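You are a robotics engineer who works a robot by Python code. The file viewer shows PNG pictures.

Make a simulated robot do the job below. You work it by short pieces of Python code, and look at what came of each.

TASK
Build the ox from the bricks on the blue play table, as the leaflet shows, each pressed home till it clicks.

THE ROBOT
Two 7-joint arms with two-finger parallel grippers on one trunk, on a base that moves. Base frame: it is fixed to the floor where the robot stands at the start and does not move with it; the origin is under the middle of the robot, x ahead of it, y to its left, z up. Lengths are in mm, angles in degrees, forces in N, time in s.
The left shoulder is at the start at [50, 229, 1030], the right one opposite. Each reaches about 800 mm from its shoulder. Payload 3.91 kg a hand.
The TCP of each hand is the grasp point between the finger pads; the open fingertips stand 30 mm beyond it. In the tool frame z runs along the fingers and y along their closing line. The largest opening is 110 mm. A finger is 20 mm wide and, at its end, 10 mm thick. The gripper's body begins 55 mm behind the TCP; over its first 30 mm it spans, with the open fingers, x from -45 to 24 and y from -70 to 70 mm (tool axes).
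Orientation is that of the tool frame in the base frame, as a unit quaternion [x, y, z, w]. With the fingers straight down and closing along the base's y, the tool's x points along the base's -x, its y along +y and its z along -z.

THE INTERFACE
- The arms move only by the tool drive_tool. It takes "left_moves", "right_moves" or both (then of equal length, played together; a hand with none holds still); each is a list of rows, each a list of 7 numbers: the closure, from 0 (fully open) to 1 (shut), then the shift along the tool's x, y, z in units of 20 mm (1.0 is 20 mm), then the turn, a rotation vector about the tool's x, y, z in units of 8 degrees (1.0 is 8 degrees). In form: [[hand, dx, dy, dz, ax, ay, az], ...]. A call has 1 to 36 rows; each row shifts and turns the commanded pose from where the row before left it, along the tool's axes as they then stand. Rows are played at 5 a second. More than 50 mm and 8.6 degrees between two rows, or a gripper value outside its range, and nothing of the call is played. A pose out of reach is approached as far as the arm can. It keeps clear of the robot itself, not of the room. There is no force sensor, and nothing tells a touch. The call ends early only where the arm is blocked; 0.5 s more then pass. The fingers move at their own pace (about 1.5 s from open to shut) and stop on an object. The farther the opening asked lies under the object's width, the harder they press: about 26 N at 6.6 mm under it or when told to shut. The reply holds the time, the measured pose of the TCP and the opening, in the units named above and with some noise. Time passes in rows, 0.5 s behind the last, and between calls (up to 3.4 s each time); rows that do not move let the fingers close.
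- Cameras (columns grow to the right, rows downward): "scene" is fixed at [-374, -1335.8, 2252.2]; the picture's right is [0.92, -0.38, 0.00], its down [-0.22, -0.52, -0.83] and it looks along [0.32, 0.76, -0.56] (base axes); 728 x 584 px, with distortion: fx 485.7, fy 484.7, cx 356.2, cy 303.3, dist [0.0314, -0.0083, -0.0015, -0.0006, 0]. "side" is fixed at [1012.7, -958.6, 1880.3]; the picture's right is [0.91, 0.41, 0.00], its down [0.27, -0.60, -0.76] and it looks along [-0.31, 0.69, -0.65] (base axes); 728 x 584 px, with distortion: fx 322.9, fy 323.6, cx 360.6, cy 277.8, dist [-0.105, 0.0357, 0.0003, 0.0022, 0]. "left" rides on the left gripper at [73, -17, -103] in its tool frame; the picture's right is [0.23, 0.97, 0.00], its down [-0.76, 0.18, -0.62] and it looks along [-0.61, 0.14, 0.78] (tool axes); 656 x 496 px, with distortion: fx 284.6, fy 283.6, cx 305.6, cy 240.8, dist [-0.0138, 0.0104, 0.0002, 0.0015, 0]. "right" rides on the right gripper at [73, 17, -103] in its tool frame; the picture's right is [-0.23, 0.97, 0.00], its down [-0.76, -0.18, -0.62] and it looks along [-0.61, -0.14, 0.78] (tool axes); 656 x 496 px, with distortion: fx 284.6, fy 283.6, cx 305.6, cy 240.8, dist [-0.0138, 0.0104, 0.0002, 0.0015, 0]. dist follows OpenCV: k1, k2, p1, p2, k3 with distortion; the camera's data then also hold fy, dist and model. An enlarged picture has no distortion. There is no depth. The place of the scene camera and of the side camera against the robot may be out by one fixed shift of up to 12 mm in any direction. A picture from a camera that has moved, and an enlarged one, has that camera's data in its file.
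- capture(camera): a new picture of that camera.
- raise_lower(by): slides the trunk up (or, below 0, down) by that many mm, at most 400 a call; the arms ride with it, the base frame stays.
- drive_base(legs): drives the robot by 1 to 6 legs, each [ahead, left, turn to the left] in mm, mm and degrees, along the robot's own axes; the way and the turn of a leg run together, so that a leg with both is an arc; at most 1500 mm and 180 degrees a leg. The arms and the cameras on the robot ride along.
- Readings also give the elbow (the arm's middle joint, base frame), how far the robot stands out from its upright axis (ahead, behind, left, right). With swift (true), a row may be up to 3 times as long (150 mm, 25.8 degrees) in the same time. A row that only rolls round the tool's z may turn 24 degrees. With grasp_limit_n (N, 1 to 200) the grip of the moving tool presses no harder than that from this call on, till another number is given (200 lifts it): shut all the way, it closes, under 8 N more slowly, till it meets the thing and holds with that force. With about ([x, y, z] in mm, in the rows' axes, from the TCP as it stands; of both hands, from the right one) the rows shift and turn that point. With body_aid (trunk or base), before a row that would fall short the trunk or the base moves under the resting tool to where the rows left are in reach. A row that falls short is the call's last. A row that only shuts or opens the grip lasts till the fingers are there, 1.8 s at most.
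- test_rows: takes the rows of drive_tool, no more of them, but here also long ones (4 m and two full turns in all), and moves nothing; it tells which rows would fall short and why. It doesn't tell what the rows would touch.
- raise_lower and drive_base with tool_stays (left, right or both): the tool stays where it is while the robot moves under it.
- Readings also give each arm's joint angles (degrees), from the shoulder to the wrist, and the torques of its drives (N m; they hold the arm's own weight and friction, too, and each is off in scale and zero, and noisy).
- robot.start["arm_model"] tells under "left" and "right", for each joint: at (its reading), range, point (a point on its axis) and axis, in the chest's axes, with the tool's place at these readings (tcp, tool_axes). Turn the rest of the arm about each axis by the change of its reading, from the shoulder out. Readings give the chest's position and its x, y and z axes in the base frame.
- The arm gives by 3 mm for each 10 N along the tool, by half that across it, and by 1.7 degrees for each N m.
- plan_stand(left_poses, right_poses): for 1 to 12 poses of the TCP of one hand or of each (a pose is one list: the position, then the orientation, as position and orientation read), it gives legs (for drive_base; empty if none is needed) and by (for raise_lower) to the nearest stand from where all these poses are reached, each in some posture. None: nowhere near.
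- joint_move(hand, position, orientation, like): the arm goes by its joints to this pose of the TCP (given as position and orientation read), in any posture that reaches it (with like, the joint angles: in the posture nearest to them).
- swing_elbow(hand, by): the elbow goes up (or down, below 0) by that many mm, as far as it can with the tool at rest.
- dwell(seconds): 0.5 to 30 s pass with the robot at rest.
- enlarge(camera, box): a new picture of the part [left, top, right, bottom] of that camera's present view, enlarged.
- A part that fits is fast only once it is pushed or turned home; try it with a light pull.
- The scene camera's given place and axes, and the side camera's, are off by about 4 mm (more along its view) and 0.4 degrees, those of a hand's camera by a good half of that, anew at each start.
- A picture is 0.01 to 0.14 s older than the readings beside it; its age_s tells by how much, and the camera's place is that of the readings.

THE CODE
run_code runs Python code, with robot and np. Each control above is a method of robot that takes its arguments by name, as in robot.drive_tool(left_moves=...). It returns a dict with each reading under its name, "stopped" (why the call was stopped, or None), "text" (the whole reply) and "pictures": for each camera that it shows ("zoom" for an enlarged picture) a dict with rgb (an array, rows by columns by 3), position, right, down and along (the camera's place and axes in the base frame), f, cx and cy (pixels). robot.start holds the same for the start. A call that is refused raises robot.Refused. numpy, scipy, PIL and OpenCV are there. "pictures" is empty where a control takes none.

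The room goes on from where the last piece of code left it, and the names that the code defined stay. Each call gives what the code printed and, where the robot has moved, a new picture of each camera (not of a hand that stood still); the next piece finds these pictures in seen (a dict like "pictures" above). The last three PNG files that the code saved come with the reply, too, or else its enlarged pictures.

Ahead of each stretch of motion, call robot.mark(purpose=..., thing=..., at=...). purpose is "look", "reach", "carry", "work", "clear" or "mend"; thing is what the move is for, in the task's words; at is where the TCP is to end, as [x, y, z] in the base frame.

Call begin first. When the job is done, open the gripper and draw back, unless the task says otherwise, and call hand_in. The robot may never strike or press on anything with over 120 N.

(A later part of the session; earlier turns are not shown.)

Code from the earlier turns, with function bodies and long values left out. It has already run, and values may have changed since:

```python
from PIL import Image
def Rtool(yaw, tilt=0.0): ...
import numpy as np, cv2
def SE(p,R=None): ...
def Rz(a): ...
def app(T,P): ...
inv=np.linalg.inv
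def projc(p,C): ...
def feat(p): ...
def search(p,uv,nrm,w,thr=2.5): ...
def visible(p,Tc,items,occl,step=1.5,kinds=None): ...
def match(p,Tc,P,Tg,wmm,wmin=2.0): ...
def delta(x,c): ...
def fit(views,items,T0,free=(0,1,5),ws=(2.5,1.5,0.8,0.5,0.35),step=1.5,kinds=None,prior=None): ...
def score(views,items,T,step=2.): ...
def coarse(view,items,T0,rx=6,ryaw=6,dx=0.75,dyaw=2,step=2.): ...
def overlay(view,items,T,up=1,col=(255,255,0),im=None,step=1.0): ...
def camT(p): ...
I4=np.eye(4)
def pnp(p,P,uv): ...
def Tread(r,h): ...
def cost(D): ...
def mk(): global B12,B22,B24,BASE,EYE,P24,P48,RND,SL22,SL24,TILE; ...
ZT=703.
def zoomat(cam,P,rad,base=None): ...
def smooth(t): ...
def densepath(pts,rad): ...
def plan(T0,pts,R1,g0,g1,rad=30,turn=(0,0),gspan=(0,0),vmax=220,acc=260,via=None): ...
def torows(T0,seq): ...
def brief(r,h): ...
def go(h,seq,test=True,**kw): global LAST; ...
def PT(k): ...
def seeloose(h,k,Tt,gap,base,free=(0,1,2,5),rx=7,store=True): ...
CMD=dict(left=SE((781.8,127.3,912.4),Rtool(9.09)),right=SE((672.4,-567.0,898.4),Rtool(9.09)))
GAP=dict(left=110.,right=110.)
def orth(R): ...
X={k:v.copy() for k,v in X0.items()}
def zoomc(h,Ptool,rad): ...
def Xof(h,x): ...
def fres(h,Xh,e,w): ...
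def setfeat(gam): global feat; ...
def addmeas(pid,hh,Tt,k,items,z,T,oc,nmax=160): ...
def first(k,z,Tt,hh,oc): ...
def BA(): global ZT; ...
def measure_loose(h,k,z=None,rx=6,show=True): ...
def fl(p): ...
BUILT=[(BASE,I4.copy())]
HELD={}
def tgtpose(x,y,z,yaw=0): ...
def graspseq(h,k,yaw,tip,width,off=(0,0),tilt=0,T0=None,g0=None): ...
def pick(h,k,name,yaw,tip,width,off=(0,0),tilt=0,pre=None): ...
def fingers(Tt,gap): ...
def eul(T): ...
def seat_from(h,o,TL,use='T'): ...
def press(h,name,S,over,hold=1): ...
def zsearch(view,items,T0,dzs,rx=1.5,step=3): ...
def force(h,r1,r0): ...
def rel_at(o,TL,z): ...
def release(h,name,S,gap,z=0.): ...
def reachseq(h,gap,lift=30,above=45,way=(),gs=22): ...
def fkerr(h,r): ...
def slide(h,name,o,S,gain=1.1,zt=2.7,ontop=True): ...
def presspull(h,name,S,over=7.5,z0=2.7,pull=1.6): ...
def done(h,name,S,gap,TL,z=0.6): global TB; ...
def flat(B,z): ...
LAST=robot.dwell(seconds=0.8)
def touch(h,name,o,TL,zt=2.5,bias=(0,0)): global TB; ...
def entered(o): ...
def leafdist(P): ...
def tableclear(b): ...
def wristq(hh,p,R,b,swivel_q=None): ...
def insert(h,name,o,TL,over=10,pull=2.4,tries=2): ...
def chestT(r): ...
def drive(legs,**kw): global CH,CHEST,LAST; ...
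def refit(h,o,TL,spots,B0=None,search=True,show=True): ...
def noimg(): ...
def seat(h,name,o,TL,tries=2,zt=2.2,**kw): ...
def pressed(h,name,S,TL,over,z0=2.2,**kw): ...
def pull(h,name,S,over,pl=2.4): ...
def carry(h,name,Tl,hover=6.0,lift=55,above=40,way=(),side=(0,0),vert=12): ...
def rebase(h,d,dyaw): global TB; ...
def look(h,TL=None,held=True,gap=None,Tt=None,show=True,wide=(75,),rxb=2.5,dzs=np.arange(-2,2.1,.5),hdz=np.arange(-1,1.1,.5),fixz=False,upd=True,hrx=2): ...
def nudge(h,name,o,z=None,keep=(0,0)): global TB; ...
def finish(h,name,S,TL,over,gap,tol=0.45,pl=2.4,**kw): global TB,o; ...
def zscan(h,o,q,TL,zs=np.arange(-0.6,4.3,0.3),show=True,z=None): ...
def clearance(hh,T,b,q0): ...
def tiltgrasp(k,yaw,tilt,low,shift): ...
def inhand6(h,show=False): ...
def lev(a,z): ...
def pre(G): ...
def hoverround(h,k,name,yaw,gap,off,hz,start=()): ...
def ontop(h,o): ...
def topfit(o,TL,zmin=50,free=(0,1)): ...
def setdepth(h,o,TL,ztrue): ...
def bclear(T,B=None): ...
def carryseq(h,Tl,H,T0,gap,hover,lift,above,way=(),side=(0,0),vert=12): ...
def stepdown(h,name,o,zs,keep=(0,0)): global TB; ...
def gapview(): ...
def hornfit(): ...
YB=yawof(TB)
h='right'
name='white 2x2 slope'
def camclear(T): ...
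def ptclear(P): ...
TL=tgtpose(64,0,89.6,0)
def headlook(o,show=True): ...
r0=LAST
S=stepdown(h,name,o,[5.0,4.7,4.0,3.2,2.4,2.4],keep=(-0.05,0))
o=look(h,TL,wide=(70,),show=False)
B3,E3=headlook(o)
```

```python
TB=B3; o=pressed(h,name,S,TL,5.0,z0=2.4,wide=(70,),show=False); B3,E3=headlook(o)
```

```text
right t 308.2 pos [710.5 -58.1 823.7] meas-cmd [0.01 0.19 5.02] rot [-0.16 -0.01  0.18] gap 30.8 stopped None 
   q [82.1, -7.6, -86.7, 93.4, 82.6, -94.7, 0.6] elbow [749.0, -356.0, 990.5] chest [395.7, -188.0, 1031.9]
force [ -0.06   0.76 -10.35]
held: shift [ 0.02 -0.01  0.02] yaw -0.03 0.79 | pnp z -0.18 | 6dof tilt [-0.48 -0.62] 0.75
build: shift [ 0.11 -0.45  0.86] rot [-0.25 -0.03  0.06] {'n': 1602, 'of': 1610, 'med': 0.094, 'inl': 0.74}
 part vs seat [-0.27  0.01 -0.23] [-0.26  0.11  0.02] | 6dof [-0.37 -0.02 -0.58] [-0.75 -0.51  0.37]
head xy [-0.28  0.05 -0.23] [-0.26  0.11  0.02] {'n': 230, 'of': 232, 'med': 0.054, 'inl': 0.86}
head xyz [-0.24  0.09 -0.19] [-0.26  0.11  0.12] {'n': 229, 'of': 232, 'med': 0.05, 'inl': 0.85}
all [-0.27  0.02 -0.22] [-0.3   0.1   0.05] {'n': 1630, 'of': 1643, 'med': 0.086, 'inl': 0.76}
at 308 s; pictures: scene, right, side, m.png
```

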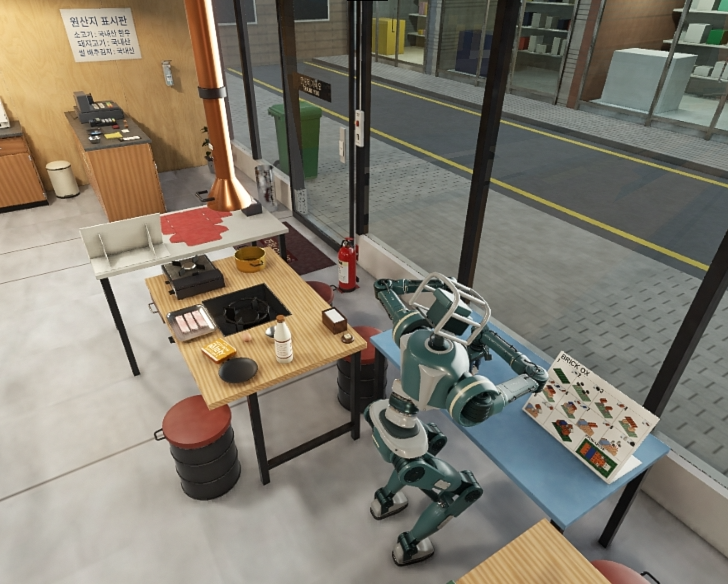

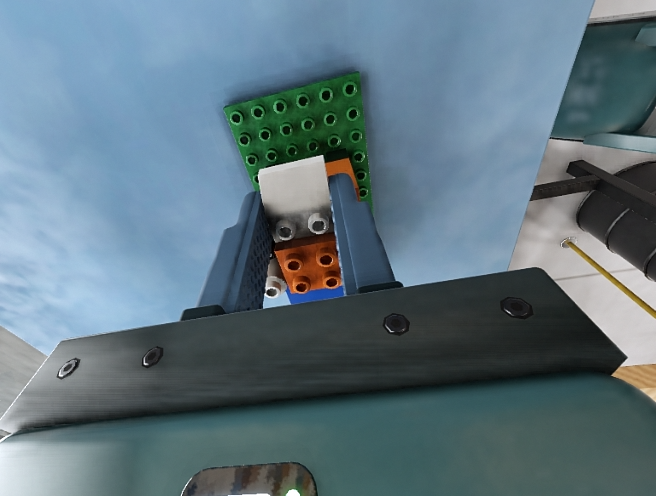

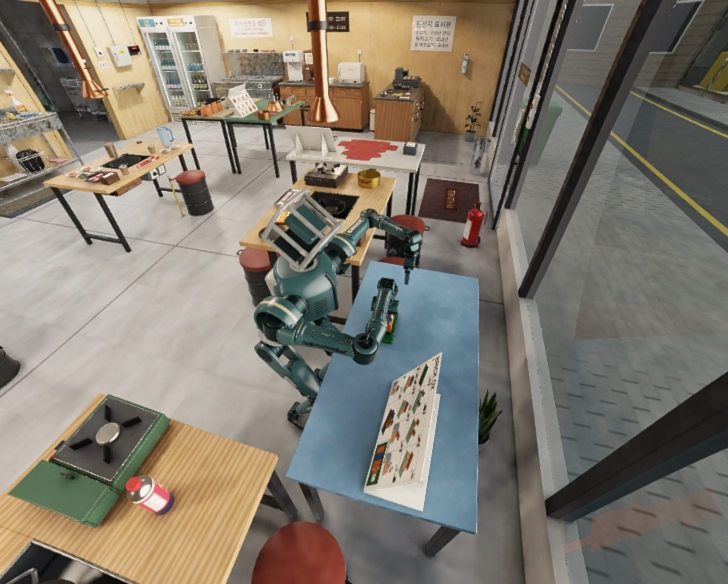

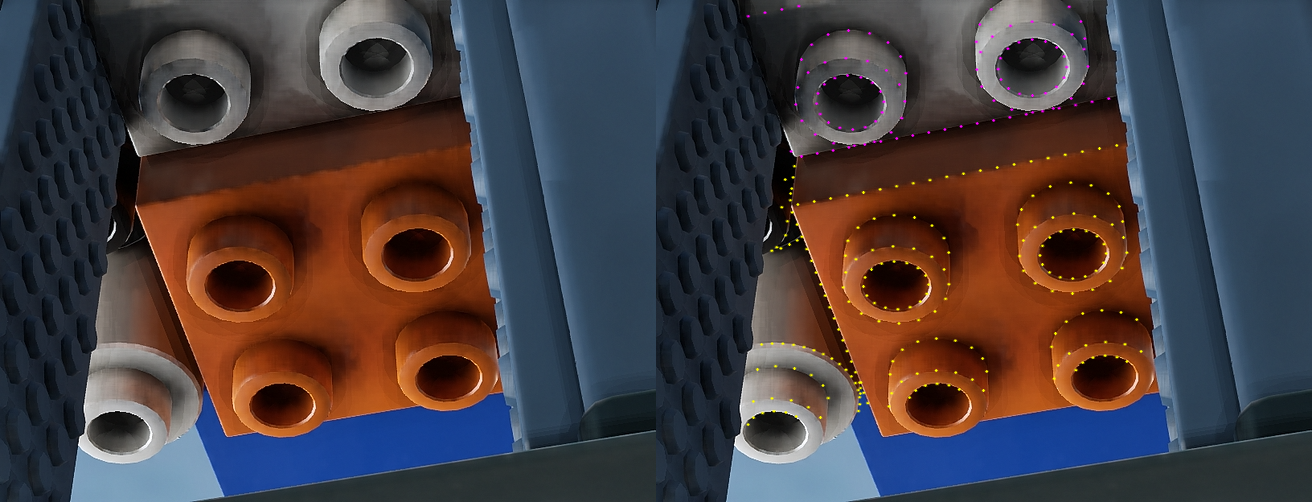

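```python
Bp=B3.copy(); TB=Bp
pull(h,name,S,5.0,pl=2.3)
o=look(h,TL,wide=(70,),dzs=np.arange(-2,3.6,.5),show=False); B3,E3=headlook(o)
```

```text
right t 308.9 pos [712.  -58.2 824.4] meas-cmd [ 1.51  0.09 -1.58] rot [-0.24 -0.1   0.18] gap 30.8 stopped None 
   q [82.3, -7.6, -86.4, 93.4, 82.9, -95.0, 0.6] elbow [749.0, -356.0, 990.5] chest [396.3, -187.6, 1031.5]
held: shift [-0.01  0.01 -0.02] yaw 0.03 0.8 | pnp z -0.22 | 6dof tilt [-0.57 -0.84] 0.76
build: shift [ 0.19 -0.27  2.07] rot [-0.16 -0.16  0.03] {'n': 1584, 'of': 1596, 'med': 0.097, 'inl': 0.73}
 part vs seat [-0.22  0.03 -0.19] [-0.15  0.27  0.05] | 6dof [-0.34  0.   -0.68] [-0.71 -0.58  0.37]
head xy [-0.21  0.03 -0.19] [-0.15  0.27  0.05] {'n': 230, 'of': 232, 'med': 0.056, 'inl': 0.86}
head xyz [-0.25  0.09 -0.24] [-0.15  0.27  0.14] {'n': 230, 'of': 232, 'med': 0.049, 'inl': 0.87}
all [-0.23  0.03 -0.22] [-0.17  0.25  0.08] {'n': 1622, 'of': 1628, 'med': 0.085, 'inl': 0.78}
at 309 s; pictures: scene, side, m.png
```

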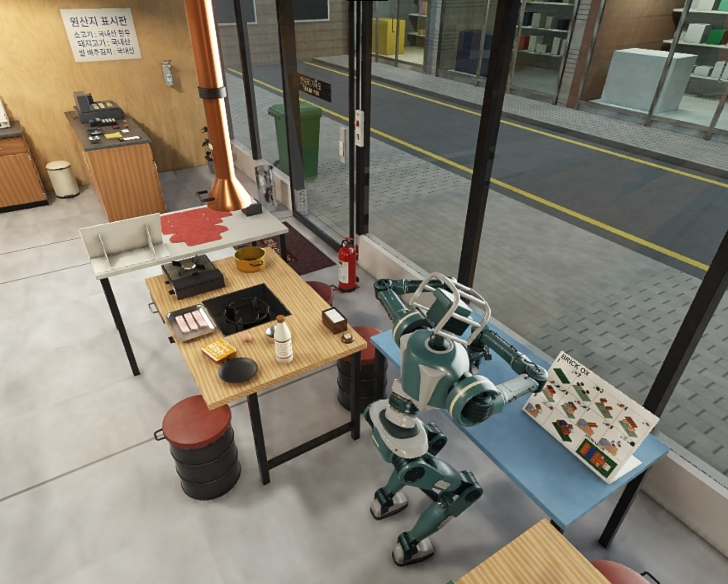

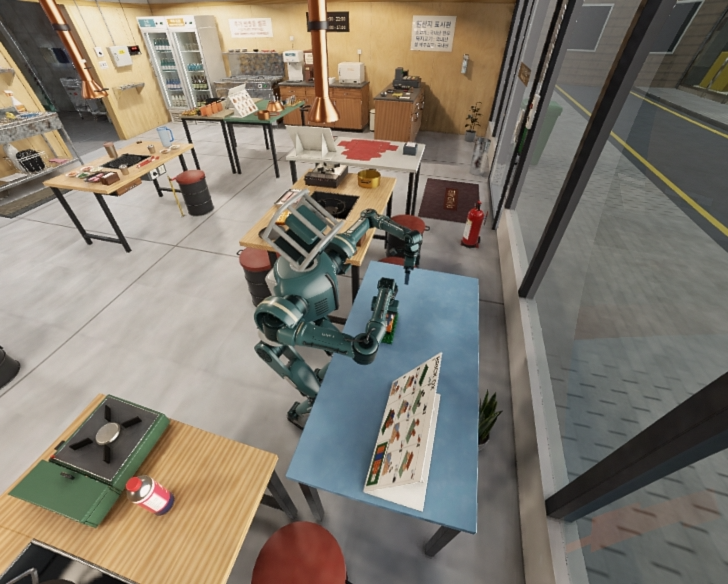

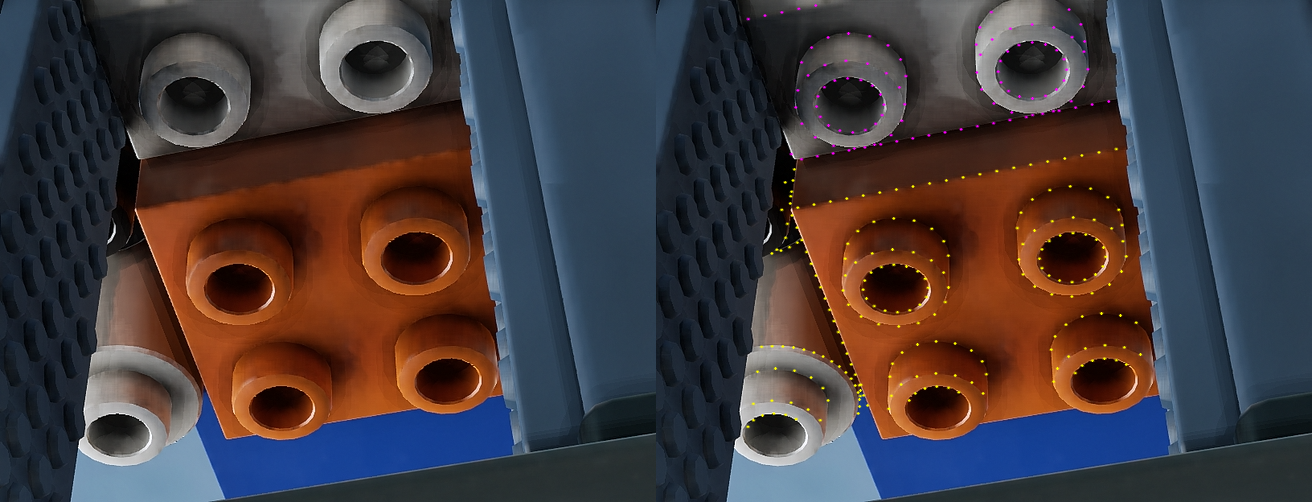

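```python
TB=flat(Bp,ZT+0.1)
PR=SE((668,-135,960),Rtool(YB+180,0))
t=robot.test_rows(right_moves=np.array(torows(CMD[h],[(SE((0,0,60))@S,44),(PR,109)])).tolist()); print(t['text']); assert 'every row' in t['text']
done(h,name,S,41,TL,z=-0.2)
robot.mark(purpose='clear',thing=name,at=fl(PR[:3,3]))
seq=plan(CMD[h],[CMD[h][:3,3]+[0,0,60],PR[:3,3]],PR[:3,:3],GAP[h],109,rad=[(30,60)],turn=(30,0),gspan=(32,0))
r=go(h,seq)
Tt=CMD[h]; z=zoomc(h,app(inv(Tt)@TB,[[10,0,70]])[0],85); Image.fromarray(z['rgb']).save('m.png')
```

```text
every row is in reach
right t 309.6 pos [711.4 -58.6 823.1] meas-cmd [ 0.91 -0.31 -0.38] rot [-0.31 -0.19  0.18] gap 41.1 stopped None 
   q [82.1, -7.6, -86.6, 93.4, 82.7, -94.8, 0.6] elbow [749.0, -356.0, 990.5] chest [396.2, -187.6, 1031.7]
right t 311.7 pos [ 669.5 -135.7  959.7] meas-cmd [ 1.5 -0.7 -0.3] rot [ 0.1  -0.24 -0.02] gap 109.0 stopped None 
   q [102.0, 4.6, -76.7, 111.1, 106.3, -98.5, 9.6] elbow [748.4, -420.9, 1102.4] chest [396.6, -187.7, 1030.0]
at 312 s; pictures: scene, right, side, m.png
```

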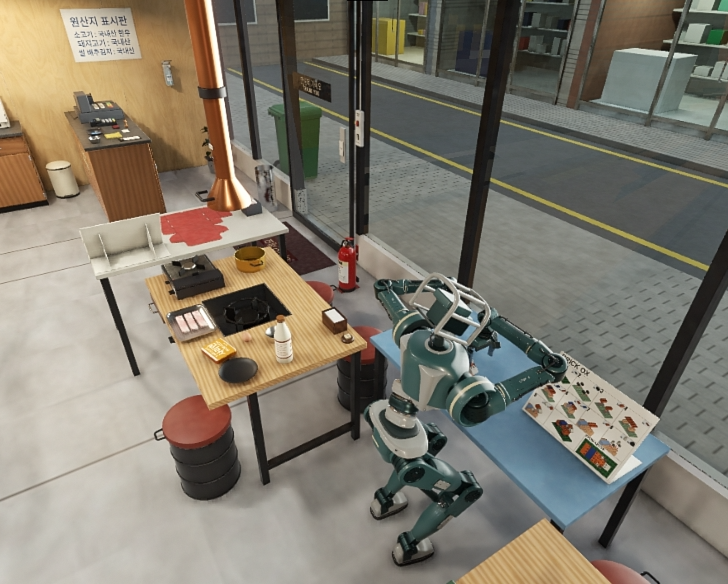

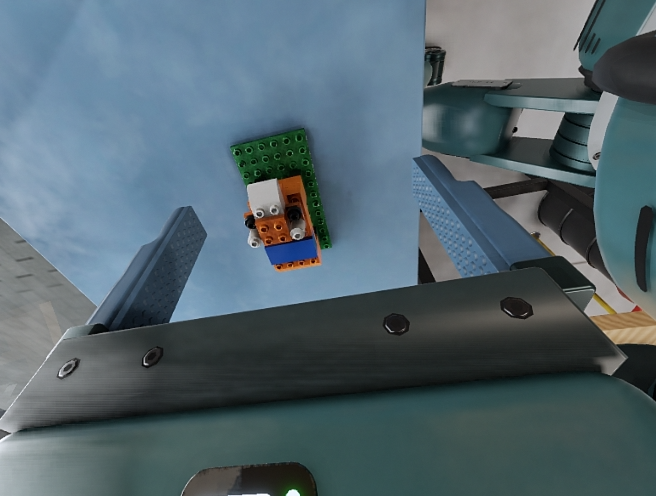

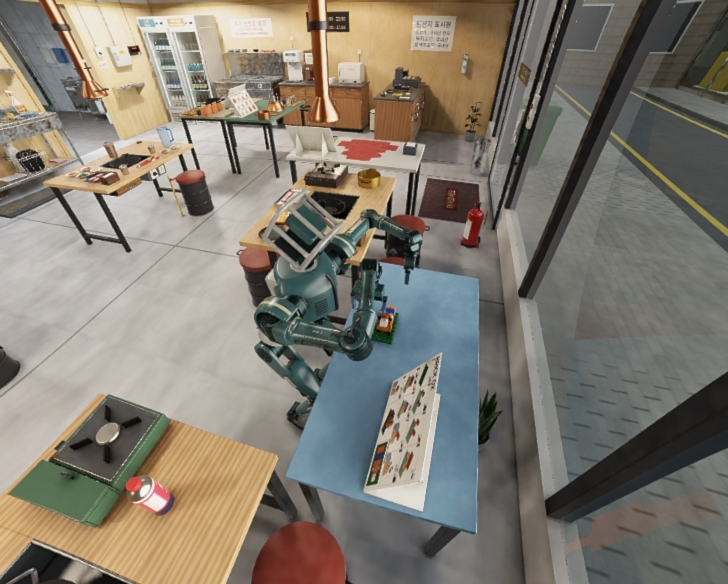

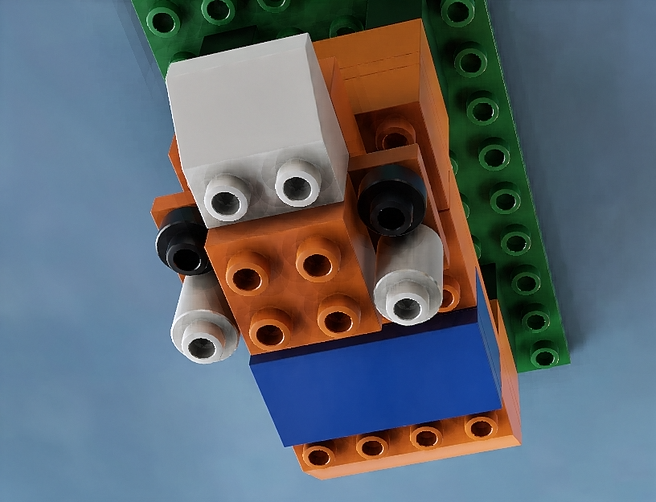

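```python
Tt=CMD[h]; Tc=Tt@X[h]; oc=fingers(Tt,109)
z=zoomc(h,app(inv(Tt)@TB,[[10,0,70]])[0],80); zw=zoomc(h,app(inv(Tt)@TB,[[25,0,50]])[0],120)
vs=[(z,Tc,oc),(zw,Tc,oc)]
B0=zsearch(vs[1],BUILT,TB,np.arange(-3,3.1,1),rx=5)
B,i=fit(vs,BUILT,B0,free=range(6),ws=(2,1.2,0.8,0.6),step=1.5); print(B[:3,3],eul(B),i,len(BUILT))
for q_,t in BUILT[9:]:
    vv=(z,Tc,oc+[(B@t2,p2.sol) for p2,t2 in BUILT if t2 is not t])
    try:
        T,i=fit([vv],[(q_,I4)],B@t,free=(2,),ws=(1.5,1.0,0.6),step=1); print(q_.kind,q_.nx,q_.ny,t[:3,3],'dz %.2f'%((inv(B)@T)[2,3]-t[2,3]),i)
    except Exception as e: print(q_.kind,t[:3,3],'hidden')
Image.fromarray(np.hstack([overlay(vs[0],BUILT,B,1,step=2),zw['rgb']])).save('a.png')
s=robot.enlarge(camera='side',box=[345,285,425,355]); Image.fromarray(s['pictures']['zoom']['rgb']).save('b.png')
s=robot.enlarge(camera='side',box=[230,250,560,545]); Image.fromarray(s['pictures']['zoom']['rgb']).save('c.png')
```

```text
[699.15   0.42 698.49] [ -0.39  -0.09 -80.13] {'n': 7069, 'of': 7219, 'med': 0.11, 'inl': 0.61} 21
box 2 4 [-32.    0.   51.2] dz -0.45 {'n': 107, 'of': 107, 'med': 0.1, 'inl': 0.67}
box 2 4 [ 0.   0.  51.2] dz -0.01 {'n': 132, 'of': 133, 'med': 0.079, 'inl': 0.74}
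box 2 4 [32.   0.  51.2] dz -0.06 {'n': 181, 'of': 183, 'med': 0.138, 'inl': 0.55}
tile 2 4 [-32.    0.   70.4] dz 0.08 {'n': 235, 'of': 236, 'med': 0.087, 'inl': 0.72}
box 2 4 [32.   0.  70.4] dz 0.19 {'n': 63, 'of': 63, 'med': 0.056, 'inl': 0.78}
box 2 4 [32.   0.  89.6] dz 0.25 {'n': 129, 'of': 129, 'med': 0.096, 'inl': 0.79}
round 1 1 [ 40. -24.  96.] dz 0.12 {'n': 134, 'of': 138, 'med': 0.17, 'inl': 0.38}
round 1 1 [40. 24. 96.] dz 0.05 {'n': 95, 'of': 97, 'med': 0.182, 'inl': 0.42}
round 1 1 [24. 24. 96.] dz 0.02 {'n': 130, 'of': 130, 'med': 0.058, 'inl': 0.82}
round 1 1 [ 24. -24.  96.] dz -0.02 {'n': 178, 'of': 178, 'med': 0.118, 'inl': 0.67}
box 2 2 [32.  0. 96.] dz -0.08 {'n': 318, 'of': 322, 'med': 0.068, 'inl': 0.8}
slope 2 2 [64.   0.  89.6] dz 0.10 {'n': 306, 'of': 313, 'med': 0.081, 'inl': 0.76}
at 312 s; pictures: a.png, b.png, c.png
```

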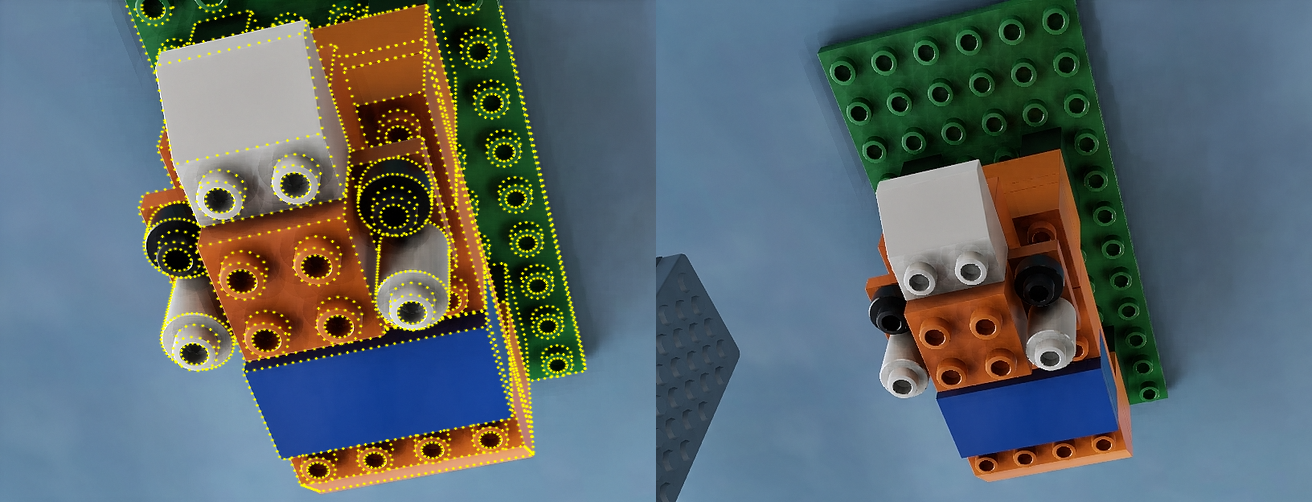

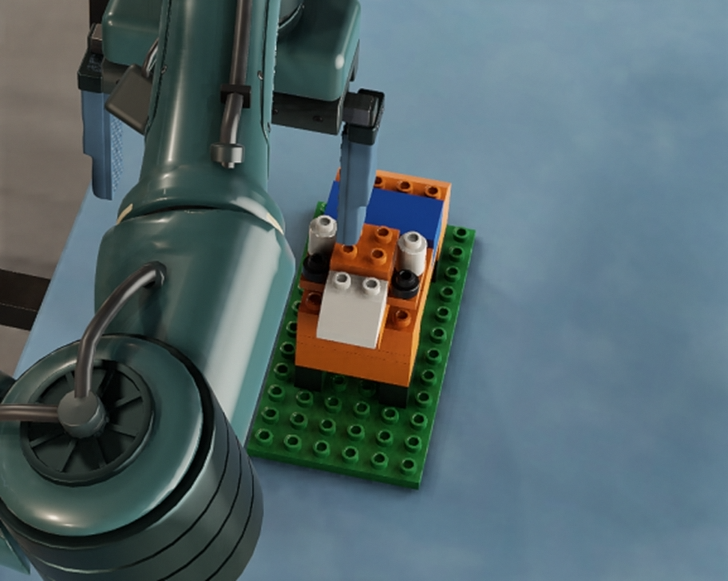

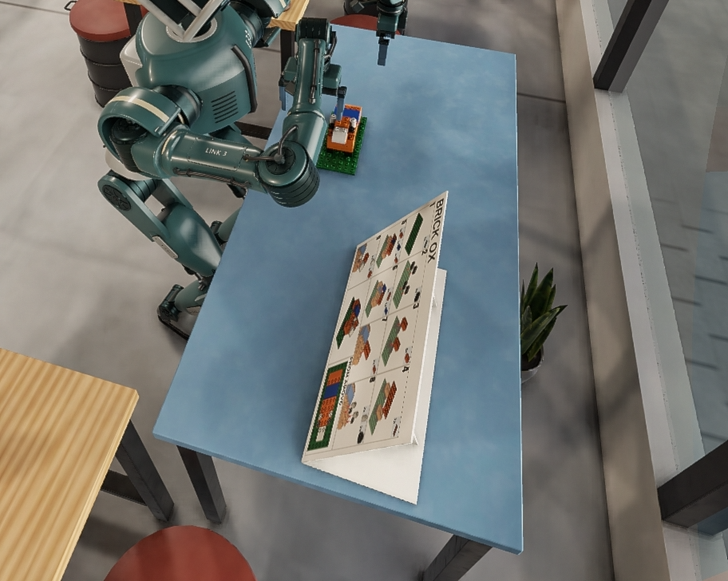

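Request:
hand_in()

```text
Handed in.
```

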